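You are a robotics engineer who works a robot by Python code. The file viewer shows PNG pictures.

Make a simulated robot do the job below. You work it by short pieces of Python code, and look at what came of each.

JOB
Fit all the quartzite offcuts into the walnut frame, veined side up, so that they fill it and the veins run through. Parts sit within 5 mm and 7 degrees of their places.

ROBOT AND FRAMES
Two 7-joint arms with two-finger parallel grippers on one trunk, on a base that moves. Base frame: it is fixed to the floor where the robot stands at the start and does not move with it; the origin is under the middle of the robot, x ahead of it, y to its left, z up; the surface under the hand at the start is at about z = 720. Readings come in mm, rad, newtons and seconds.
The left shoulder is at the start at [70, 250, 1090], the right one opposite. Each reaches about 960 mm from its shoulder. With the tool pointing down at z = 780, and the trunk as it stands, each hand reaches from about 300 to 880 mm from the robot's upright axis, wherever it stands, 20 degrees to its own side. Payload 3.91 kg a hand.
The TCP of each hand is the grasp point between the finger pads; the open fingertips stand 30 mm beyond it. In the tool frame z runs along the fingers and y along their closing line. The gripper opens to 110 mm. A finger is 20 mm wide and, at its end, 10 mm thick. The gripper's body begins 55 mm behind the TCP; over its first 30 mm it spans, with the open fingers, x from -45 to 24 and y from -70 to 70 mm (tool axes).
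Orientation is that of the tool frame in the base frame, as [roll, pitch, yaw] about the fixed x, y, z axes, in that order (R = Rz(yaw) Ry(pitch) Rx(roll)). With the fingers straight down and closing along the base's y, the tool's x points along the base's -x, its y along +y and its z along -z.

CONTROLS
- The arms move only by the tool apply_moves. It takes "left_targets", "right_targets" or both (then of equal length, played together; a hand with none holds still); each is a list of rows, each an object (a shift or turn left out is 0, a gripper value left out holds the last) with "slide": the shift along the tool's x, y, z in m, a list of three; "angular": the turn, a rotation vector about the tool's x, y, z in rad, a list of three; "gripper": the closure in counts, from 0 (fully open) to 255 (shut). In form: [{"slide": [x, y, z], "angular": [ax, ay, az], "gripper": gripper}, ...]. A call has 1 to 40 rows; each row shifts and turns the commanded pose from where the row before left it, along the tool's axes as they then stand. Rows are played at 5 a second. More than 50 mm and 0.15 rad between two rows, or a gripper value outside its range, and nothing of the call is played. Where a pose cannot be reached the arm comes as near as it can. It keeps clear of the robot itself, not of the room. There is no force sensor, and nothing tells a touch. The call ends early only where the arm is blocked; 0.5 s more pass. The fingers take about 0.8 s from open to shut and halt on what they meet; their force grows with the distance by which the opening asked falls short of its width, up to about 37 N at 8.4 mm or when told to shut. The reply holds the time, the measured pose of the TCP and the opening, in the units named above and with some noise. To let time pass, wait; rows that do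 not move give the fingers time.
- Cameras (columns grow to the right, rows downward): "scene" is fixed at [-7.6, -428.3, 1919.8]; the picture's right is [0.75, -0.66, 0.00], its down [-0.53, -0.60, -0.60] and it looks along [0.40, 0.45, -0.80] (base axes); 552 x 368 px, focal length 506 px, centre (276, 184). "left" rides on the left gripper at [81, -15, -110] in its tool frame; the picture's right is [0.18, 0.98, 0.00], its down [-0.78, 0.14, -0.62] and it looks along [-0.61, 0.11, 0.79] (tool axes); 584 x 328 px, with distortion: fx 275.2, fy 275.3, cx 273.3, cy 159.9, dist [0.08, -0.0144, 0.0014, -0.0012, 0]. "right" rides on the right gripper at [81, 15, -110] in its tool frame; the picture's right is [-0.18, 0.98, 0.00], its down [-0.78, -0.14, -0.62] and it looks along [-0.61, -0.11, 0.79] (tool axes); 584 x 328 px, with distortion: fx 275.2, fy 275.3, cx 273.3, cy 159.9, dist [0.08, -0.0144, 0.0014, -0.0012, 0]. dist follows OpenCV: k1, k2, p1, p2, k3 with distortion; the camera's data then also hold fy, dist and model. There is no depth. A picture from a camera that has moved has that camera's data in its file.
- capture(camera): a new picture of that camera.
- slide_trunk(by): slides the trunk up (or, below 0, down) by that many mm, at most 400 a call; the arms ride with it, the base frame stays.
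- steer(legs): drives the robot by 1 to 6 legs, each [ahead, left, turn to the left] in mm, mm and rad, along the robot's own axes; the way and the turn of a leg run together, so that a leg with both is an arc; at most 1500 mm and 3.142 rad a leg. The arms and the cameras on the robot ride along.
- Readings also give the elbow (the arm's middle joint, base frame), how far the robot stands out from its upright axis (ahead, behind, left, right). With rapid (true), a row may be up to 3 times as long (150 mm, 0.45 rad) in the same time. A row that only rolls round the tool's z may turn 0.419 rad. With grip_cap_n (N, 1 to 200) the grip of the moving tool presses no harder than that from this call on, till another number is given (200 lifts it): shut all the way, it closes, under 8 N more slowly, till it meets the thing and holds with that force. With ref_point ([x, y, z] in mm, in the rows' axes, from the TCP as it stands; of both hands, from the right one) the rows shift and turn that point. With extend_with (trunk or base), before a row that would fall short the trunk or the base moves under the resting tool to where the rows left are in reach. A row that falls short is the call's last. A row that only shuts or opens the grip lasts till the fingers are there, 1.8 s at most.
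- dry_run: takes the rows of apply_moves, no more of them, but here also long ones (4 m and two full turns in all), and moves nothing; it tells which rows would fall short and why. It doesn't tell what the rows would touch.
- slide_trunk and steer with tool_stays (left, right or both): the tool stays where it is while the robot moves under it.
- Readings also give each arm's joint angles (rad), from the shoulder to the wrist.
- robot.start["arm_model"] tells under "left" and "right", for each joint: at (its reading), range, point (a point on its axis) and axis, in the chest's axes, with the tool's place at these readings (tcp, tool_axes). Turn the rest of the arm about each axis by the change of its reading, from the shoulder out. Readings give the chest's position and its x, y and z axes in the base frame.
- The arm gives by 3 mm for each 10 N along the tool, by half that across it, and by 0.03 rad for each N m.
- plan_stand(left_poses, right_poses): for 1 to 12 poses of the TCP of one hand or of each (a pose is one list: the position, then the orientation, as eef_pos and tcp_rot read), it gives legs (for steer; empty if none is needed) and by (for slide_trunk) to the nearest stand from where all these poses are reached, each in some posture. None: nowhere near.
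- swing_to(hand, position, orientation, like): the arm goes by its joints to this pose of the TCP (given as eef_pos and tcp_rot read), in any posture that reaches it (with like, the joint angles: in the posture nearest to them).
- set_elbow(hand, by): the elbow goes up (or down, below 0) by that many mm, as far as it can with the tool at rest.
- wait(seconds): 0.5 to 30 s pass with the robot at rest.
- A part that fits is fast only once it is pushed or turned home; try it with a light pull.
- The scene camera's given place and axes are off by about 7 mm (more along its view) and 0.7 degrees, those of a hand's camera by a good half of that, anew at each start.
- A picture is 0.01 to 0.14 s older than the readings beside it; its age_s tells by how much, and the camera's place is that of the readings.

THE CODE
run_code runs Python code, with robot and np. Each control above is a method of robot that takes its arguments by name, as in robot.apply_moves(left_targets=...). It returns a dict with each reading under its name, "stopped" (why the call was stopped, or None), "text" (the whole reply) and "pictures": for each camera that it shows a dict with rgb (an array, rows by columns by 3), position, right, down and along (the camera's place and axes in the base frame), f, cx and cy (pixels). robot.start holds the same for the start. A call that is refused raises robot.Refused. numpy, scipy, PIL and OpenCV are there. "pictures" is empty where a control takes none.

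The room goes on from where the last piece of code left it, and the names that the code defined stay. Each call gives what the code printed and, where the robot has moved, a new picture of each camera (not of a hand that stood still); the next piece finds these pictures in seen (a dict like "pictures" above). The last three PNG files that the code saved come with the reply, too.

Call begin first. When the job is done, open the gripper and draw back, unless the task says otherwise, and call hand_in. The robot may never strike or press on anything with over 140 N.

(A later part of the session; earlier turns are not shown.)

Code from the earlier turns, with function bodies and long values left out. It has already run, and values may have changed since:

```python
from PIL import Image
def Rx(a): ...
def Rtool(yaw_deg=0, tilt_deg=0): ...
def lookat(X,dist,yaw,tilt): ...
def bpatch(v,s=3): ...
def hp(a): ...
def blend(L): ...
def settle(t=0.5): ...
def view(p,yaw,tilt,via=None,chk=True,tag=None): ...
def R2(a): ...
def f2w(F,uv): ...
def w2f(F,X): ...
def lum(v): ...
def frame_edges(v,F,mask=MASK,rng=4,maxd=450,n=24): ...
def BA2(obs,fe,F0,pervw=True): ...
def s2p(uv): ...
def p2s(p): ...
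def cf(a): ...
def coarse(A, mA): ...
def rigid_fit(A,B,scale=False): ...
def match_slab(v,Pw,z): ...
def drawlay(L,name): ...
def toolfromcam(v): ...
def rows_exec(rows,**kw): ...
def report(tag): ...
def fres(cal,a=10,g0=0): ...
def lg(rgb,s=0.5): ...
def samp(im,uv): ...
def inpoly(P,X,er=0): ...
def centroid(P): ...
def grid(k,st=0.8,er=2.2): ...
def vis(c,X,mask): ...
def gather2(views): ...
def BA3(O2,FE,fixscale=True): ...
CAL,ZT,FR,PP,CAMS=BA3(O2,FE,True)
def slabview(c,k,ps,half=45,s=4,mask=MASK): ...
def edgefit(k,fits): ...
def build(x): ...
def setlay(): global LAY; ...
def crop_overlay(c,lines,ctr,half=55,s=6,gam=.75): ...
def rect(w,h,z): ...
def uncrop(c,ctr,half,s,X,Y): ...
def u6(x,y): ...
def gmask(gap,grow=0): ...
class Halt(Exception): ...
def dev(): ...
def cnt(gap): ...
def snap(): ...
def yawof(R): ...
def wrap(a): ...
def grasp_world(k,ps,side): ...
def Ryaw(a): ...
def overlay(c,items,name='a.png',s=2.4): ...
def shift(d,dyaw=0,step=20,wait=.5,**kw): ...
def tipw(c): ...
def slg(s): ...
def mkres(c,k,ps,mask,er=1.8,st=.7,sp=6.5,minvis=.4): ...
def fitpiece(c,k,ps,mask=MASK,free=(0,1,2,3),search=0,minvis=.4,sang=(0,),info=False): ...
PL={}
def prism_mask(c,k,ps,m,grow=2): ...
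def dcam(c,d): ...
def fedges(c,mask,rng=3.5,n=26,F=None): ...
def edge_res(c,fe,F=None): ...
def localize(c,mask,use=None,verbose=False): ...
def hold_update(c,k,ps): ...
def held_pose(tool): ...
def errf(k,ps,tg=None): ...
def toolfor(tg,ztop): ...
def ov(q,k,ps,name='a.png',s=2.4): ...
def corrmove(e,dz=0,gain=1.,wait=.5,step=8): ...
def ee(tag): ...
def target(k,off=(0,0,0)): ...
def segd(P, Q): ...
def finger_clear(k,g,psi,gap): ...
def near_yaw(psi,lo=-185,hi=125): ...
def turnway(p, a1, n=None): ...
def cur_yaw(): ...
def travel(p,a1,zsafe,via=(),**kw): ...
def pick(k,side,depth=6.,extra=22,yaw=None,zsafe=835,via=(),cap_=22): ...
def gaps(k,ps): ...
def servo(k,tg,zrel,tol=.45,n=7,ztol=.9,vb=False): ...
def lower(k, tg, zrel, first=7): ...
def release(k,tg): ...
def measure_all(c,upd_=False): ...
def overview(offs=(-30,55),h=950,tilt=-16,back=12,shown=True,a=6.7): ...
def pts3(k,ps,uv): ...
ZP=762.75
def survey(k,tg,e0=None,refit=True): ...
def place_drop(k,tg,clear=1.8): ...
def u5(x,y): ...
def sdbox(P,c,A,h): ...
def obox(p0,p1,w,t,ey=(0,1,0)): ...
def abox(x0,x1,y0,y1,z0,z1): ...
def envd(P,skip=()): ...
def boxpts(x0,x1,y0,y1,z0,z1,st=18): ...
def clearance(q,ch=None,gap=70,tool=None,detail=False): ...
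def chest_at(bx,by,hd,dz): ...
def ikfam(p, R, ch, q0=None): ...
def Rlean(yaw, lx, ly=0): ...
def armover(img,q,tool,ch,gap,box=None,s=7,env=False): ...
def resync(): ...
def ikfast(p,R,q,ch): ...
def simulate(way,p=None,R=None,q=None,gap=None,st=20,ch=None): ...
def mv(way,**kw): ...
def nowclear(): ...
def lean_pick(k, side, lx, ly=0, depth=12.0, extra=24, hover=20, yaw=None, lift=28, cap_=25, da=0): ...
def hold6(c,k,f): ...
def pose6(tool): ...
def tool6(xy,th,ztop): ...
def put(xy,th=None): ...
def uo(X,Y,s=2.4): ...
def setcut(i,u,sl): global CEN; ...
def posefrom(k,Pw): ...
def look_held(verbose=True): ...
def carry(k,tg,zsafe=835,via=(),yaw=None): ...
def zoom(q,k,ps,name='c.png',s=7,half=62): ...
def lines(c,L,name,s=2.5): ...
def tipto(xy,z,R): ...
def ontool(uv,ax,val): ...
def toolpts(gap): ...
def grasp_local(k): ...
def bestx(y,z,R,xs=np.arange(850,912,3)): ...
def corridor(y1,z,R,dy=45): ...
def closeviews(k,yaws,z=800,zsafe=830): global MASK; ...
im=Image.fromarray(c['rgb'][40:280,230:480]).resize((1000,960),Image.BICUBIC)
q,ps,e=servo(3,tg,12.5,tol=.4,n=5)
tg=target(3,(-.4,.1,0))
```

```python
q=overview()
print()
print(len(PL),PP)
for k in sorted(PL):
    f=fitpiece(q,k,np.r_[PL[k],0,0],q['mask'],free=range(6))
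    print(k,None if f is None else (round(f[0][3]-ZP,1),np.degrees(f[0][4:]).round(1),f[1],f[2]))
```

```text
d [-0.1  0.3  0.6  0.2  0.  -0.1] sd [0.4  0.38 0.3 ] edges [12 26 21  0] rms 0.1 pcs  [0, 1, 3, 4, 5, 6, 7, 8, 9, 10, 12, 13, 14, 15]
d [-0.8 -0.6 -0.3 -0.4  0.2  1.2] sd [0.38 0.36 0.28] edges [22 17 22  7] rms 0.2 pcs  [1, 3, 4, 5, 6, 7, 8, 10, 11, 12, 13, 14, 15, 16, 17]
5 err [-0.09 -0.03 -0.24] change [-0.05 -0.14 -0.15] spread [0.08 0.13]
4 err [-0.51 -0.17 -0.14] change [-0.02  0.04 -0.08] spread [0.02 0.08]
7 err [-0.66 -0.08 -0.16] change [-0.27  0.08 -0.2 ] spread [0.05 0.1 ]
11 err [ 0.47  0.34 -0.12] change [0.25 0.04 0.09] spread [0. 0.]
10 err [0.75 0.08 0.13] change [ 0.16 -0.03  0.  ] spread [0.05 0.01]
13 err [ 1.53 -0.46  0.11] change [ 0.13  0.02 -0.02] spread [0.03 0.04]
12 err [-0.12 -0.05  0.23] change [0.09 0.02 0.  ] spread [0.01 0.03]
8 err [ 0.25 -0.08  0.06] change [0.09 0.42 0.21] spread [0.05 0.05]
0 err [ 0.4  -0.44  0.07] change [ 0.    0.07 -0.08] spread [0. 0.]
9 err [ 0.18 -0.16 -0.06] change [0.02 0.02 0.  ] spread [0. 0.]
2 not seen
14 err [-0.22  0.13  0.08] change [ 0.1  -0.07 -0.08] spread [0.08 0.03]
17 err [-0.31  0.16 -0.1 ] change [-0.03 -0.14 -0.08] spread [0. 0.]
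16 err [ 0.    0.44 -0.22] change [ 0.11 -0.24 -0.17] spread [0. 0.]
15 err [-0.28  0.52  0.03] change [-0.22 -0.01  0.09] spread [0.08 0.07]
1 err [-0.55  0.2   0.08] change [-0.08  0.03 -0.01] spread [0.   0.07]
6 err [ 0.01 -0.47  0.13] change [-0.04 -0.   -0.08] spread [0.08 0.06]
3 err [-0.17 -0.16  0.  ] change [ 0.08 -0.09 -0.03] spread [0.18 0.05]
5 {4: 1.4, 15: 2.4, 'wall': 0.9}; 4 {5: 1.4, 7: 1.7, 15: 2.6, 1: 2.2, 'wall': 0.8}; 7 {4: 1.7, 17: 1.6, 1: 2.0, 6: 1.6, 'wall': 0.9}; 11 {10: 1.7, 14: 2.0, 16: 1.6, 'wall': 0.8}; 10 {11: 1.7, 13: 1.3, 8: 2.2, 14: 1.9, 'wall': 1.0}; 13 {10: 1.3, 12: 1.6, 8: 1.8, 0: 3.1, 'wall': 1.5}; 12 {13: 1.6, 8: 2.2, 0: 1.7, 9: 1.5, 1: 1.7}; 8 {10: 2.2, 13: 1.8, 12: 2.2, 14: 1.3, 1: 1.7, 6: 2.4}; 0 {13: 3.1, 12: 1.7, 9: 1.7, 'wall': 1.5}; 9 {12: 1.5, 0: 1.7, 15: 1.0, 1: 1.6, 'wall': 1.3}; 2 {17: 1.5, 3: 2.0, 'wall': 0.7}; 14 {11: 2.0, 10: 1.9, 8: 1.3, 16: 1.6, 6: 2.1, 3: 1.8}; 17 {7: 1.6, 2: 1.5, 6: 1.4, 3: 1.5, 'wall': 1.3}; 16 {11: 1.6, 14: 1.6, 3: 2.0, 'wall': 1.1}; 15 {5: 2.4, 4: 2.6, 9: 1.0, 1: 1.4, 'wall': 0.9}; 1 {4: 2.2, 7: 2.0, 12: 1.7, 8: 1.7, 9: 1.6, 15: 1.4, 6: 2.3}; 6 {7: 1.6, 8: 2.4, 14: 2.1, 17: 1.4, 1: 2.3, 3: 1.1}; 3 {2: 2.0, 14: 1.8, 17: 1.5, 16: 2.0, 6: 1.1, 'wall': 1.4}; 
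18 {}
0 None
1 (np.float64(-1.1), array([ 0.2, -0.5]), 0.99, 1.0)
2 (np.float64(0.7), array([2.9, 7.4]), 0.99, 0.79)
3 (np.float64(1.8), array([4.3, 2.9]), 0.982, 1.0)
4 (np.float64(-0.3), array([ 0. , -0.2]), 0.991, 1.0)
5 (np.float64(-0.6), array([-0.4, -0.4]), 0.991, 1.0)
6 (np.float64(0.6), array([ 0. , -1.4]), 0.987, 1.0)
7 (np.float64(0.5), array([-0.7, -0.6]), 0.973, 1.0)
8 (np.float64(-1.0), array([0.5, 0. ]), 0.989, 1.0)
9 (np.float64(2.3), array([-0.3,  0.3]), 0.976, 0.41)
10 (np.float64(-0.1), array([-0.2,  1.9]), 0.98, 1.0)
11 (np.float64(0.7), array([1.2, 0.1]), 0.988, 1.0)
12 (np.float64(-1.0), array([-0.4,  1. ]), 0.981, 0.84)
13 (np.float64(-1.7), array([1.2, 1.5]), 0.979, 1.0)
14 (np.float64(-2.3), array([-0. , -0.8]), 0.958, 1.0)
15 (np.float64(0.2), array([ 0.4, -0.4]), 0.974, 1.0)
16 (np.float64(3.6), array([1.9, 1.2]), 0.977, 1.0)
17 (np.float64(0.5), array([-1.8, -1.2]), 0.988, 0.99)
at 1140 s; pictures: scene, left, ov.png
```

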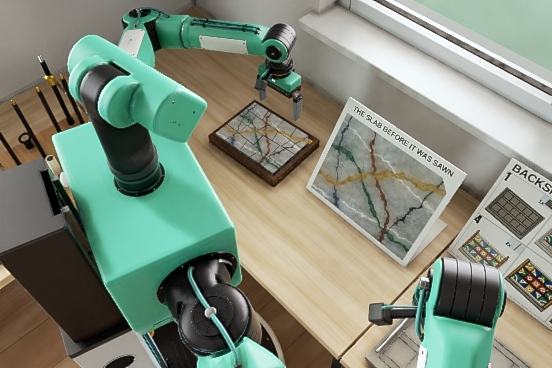

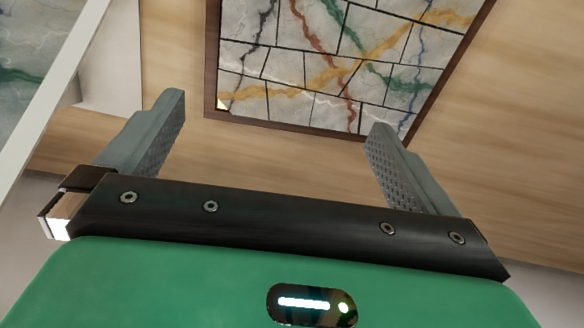

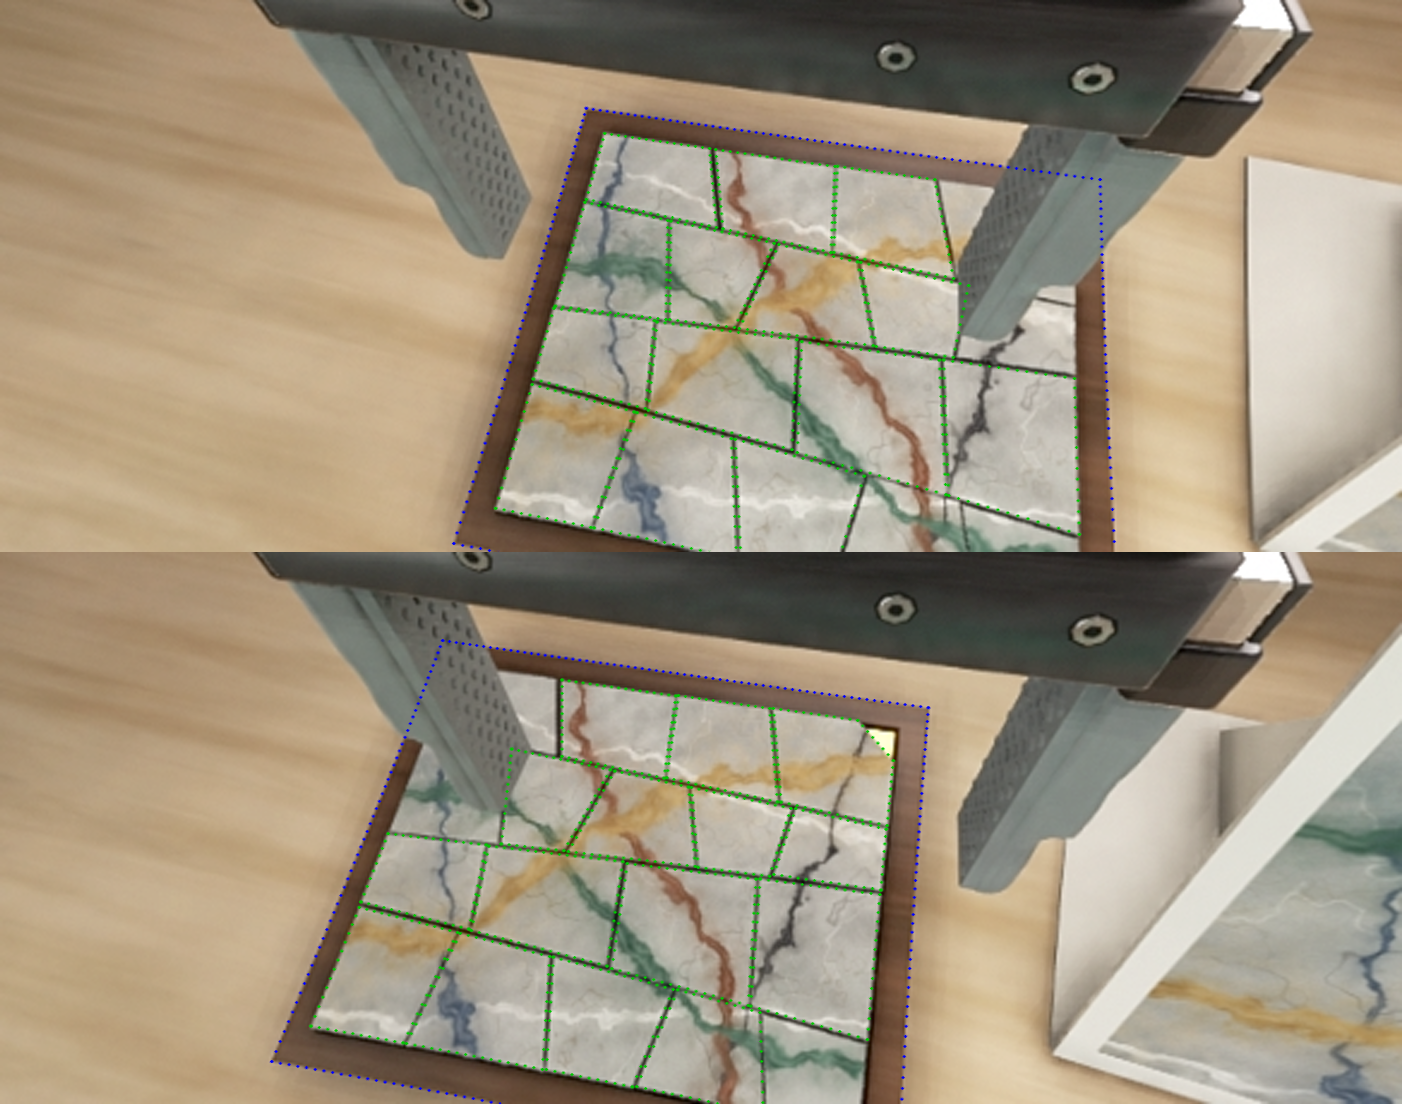

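```python
ims=[]
travel([610,345,850],-84,860)
c=snap();q,o=measure_all(c);print(q['info'])
for k in (2,3,16,17,14,6):
    f=fitpiece(q,k,np.r_[PL[k],0,0],q['mask'],free=range(6))
    print(k,None if f is None else (errf(k,f[0][:4]).round(1),np.degrees(f[0][4:]).round(1),f[1],f[2]))
travel([560,370,900],6.7,900)
p=lookat(np.r_[f2w(FR,(10,0))[0],ZP],300,6.7,25);print(p)
mv([(p,Rtool(6.7,25))],wait=.5,check=True)
c=snap();im=c['rgb'][::-1,::-1]
Image.fromarray(im).resize((im.shape[1]*3,im.shape[0]*3),Image.BICUBIC).save('low.png')
```

```text
d [ 0.7  0.1  0.2  0.  -0.2  0.1] sd [0.27 0.36 0.25] edges [20  0 12 13] rms 0.2 pcs 
2 (array([-0.7, -0.4, -0.2,  0.5]), array([0.4, 0.5]), 0.984, 1.0)
3 (array([-1.1, -0.5, -0.1,  1.6]), array([0.4, 0.6]), 0.98, 1.0)
16 (array([ 0.3,  0.9, -0.3, -0.4]), array([-0.7,  0.7]), 0.982, 0.81)
17 (array([-0.2,  0.2, -0.2,  0.1]), array([-0.1,  0.7]), 0.986, 1.0)
14 (array([-0.3,  0.4,  0.2, -0.1]), array([ 0.1, -0.2]), 0.98, 0.86)
6 (array([-0.4, -0.6,  0.1,  1. ]), array([0.3, 0.6]), 0.99, 1.0)
[564.271 363.243 901.212]
Traceback (most recent call last):
  File "code133", line 9, in <module>
    mv([(p,Rtool(6.7,25))],wait=.5,check=True)
    ~~^^^^^^^^^^^^^^^^^^^^^^^^^^^^^^^^^^^^^^^^
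  File "code65", line 23, in mv
    _mv(way,**kw)
    ~~~^^^^^^^^^^
  File "code41", line 8, in mv
    if 'every row' not in t: raise Halt(t)
                             ^^^^^^^^^^^^^
Halt: left hand would fall short: row 1 (row 1: joint 4 at its end (1 is at the shoulder); short by 2.0 mm and 0.087 rad; the last pose is in reach with the trunk moved by 50.0 mm; with extend_with the robot looks for a place from which the rows are in reach)
at 1147 s; pictures: scene, left
```

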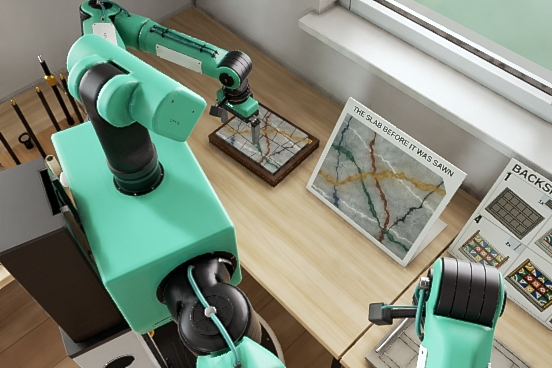

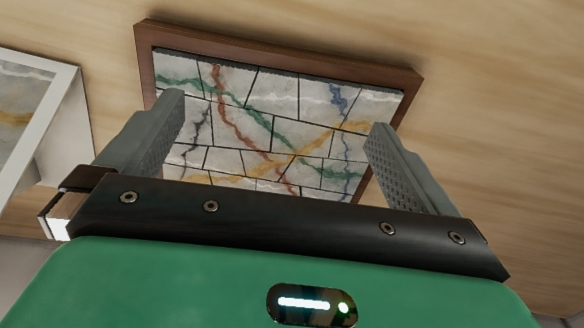

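```python
travel([635,560,870],-84,900)
mv([(np.array([635,590,850.]),Rtool(-84,24))],wait=.5,check=True)
c=snap();im=c['rgb'][::-1,::-1]
Image.fromarray(im).resize((im.shape[1]*3,im.shape[0]*3),Image.BICUBIC).save('low.png')
```

```text
at 1153 s; pictures: scene, left, low.png
```

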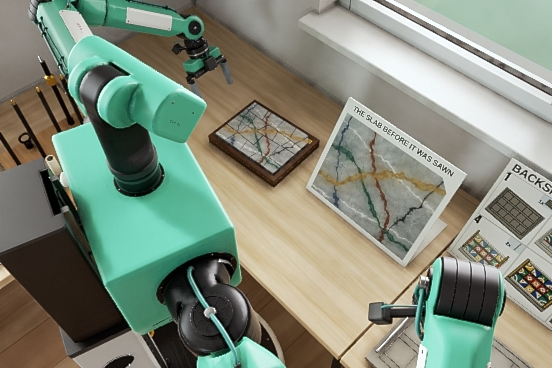

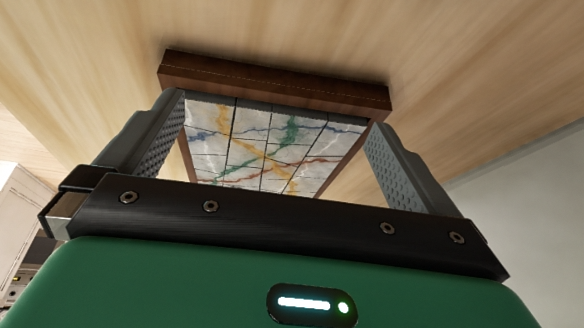

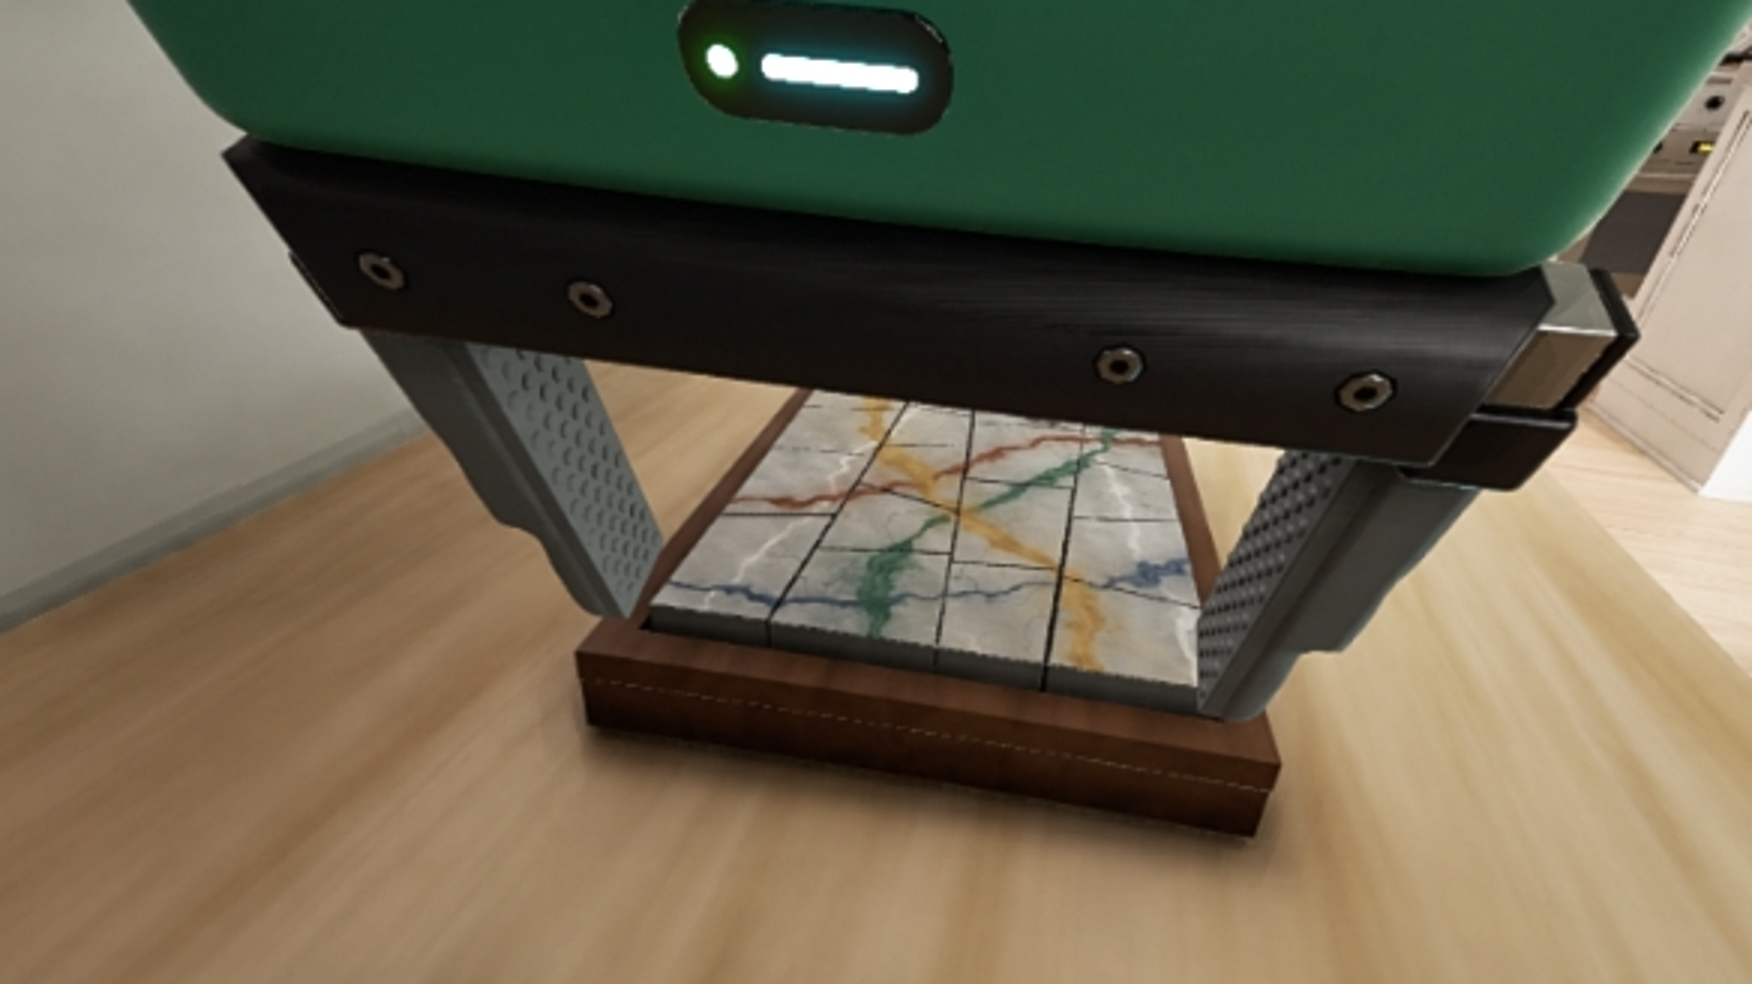

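```python
mv([(np.array([620,620,1000.]),Rtool(-60,0))],wait=1.0,check=True)
r=robot.wait(seconds=2)
c=robot.capture(camera='scene')['pictures']['scene']
a=robot.start['pictures']['scene']['rgb'];b=c['rgb']
Image.fromarray(np.vstack([a,b])).resize((1104,1472),Image.BICUBIC).save('cmp.png')
print(r['text'])
```

```text
time: 1157.1
left_eef_pos: [619.7, 620.8, 1001.0]
left_tcp_rot: [-3.141, 0.004, 2.094]
left_finger_gap: 110.3
left_joint angles: [0.852, 1.855, -0.979, 1.922, 1.712, -1.403, -0.695]
left_elbow: [266.3, 728.5, 1247.0]
right_eef_pos: [336.5, -378.5, 1172.5]
right_tcp_rot: [3.131, 0.062, 2.572]
right_finger_gap: 110.1
right_joint angles: [1.709, 1.562, -1.07, 2.288, -1.175, 2.0, -2.004]
right_elbow: [41.4, -544.3, 1189.6]
trunk travel left (down, up): [-612.0, 328.0]
robot x, y, heading: [108.4, 108.6, -0.237]
stands out: [431.0, 290.0, 703.0, 723.0]
chest position: [111.4, 109.7, 1176.5]
chest axes: [[0.9714, -0.2376, -0.0016], [0.2376, 0.9714, -0.0003], [0.0017, 0.0, 1.0]]
at 1157 s; pictures: scene, left, cmp.png
```

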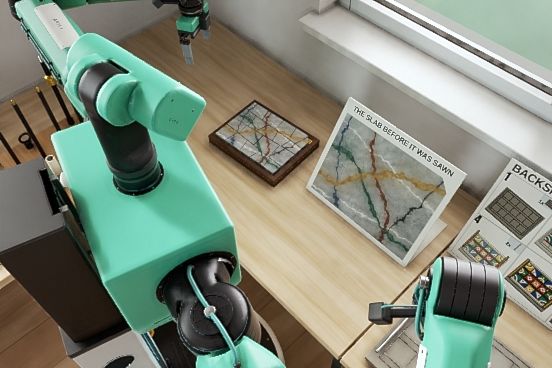

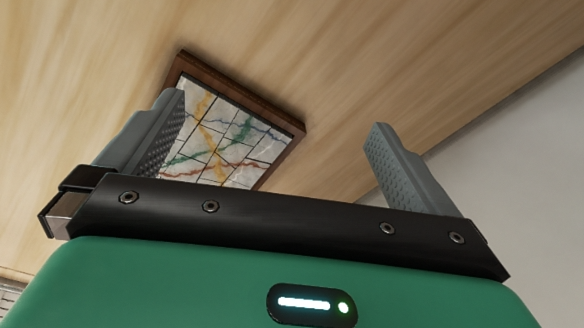

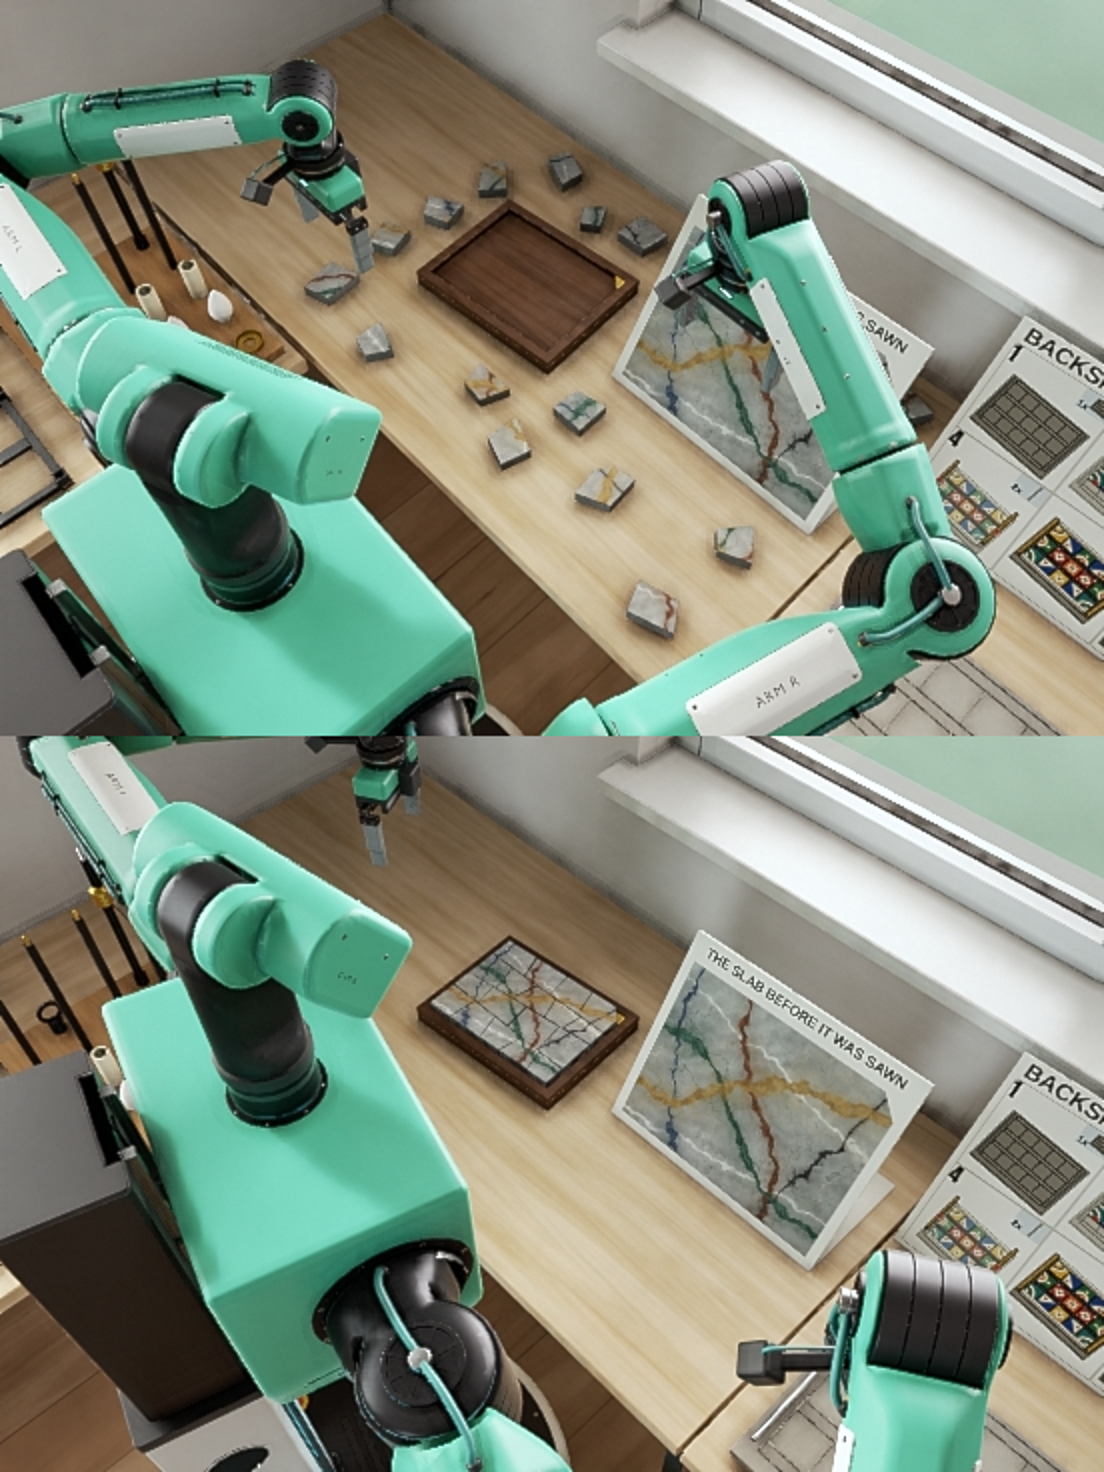

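Request:
hand_in()

```text
Handed in.
```

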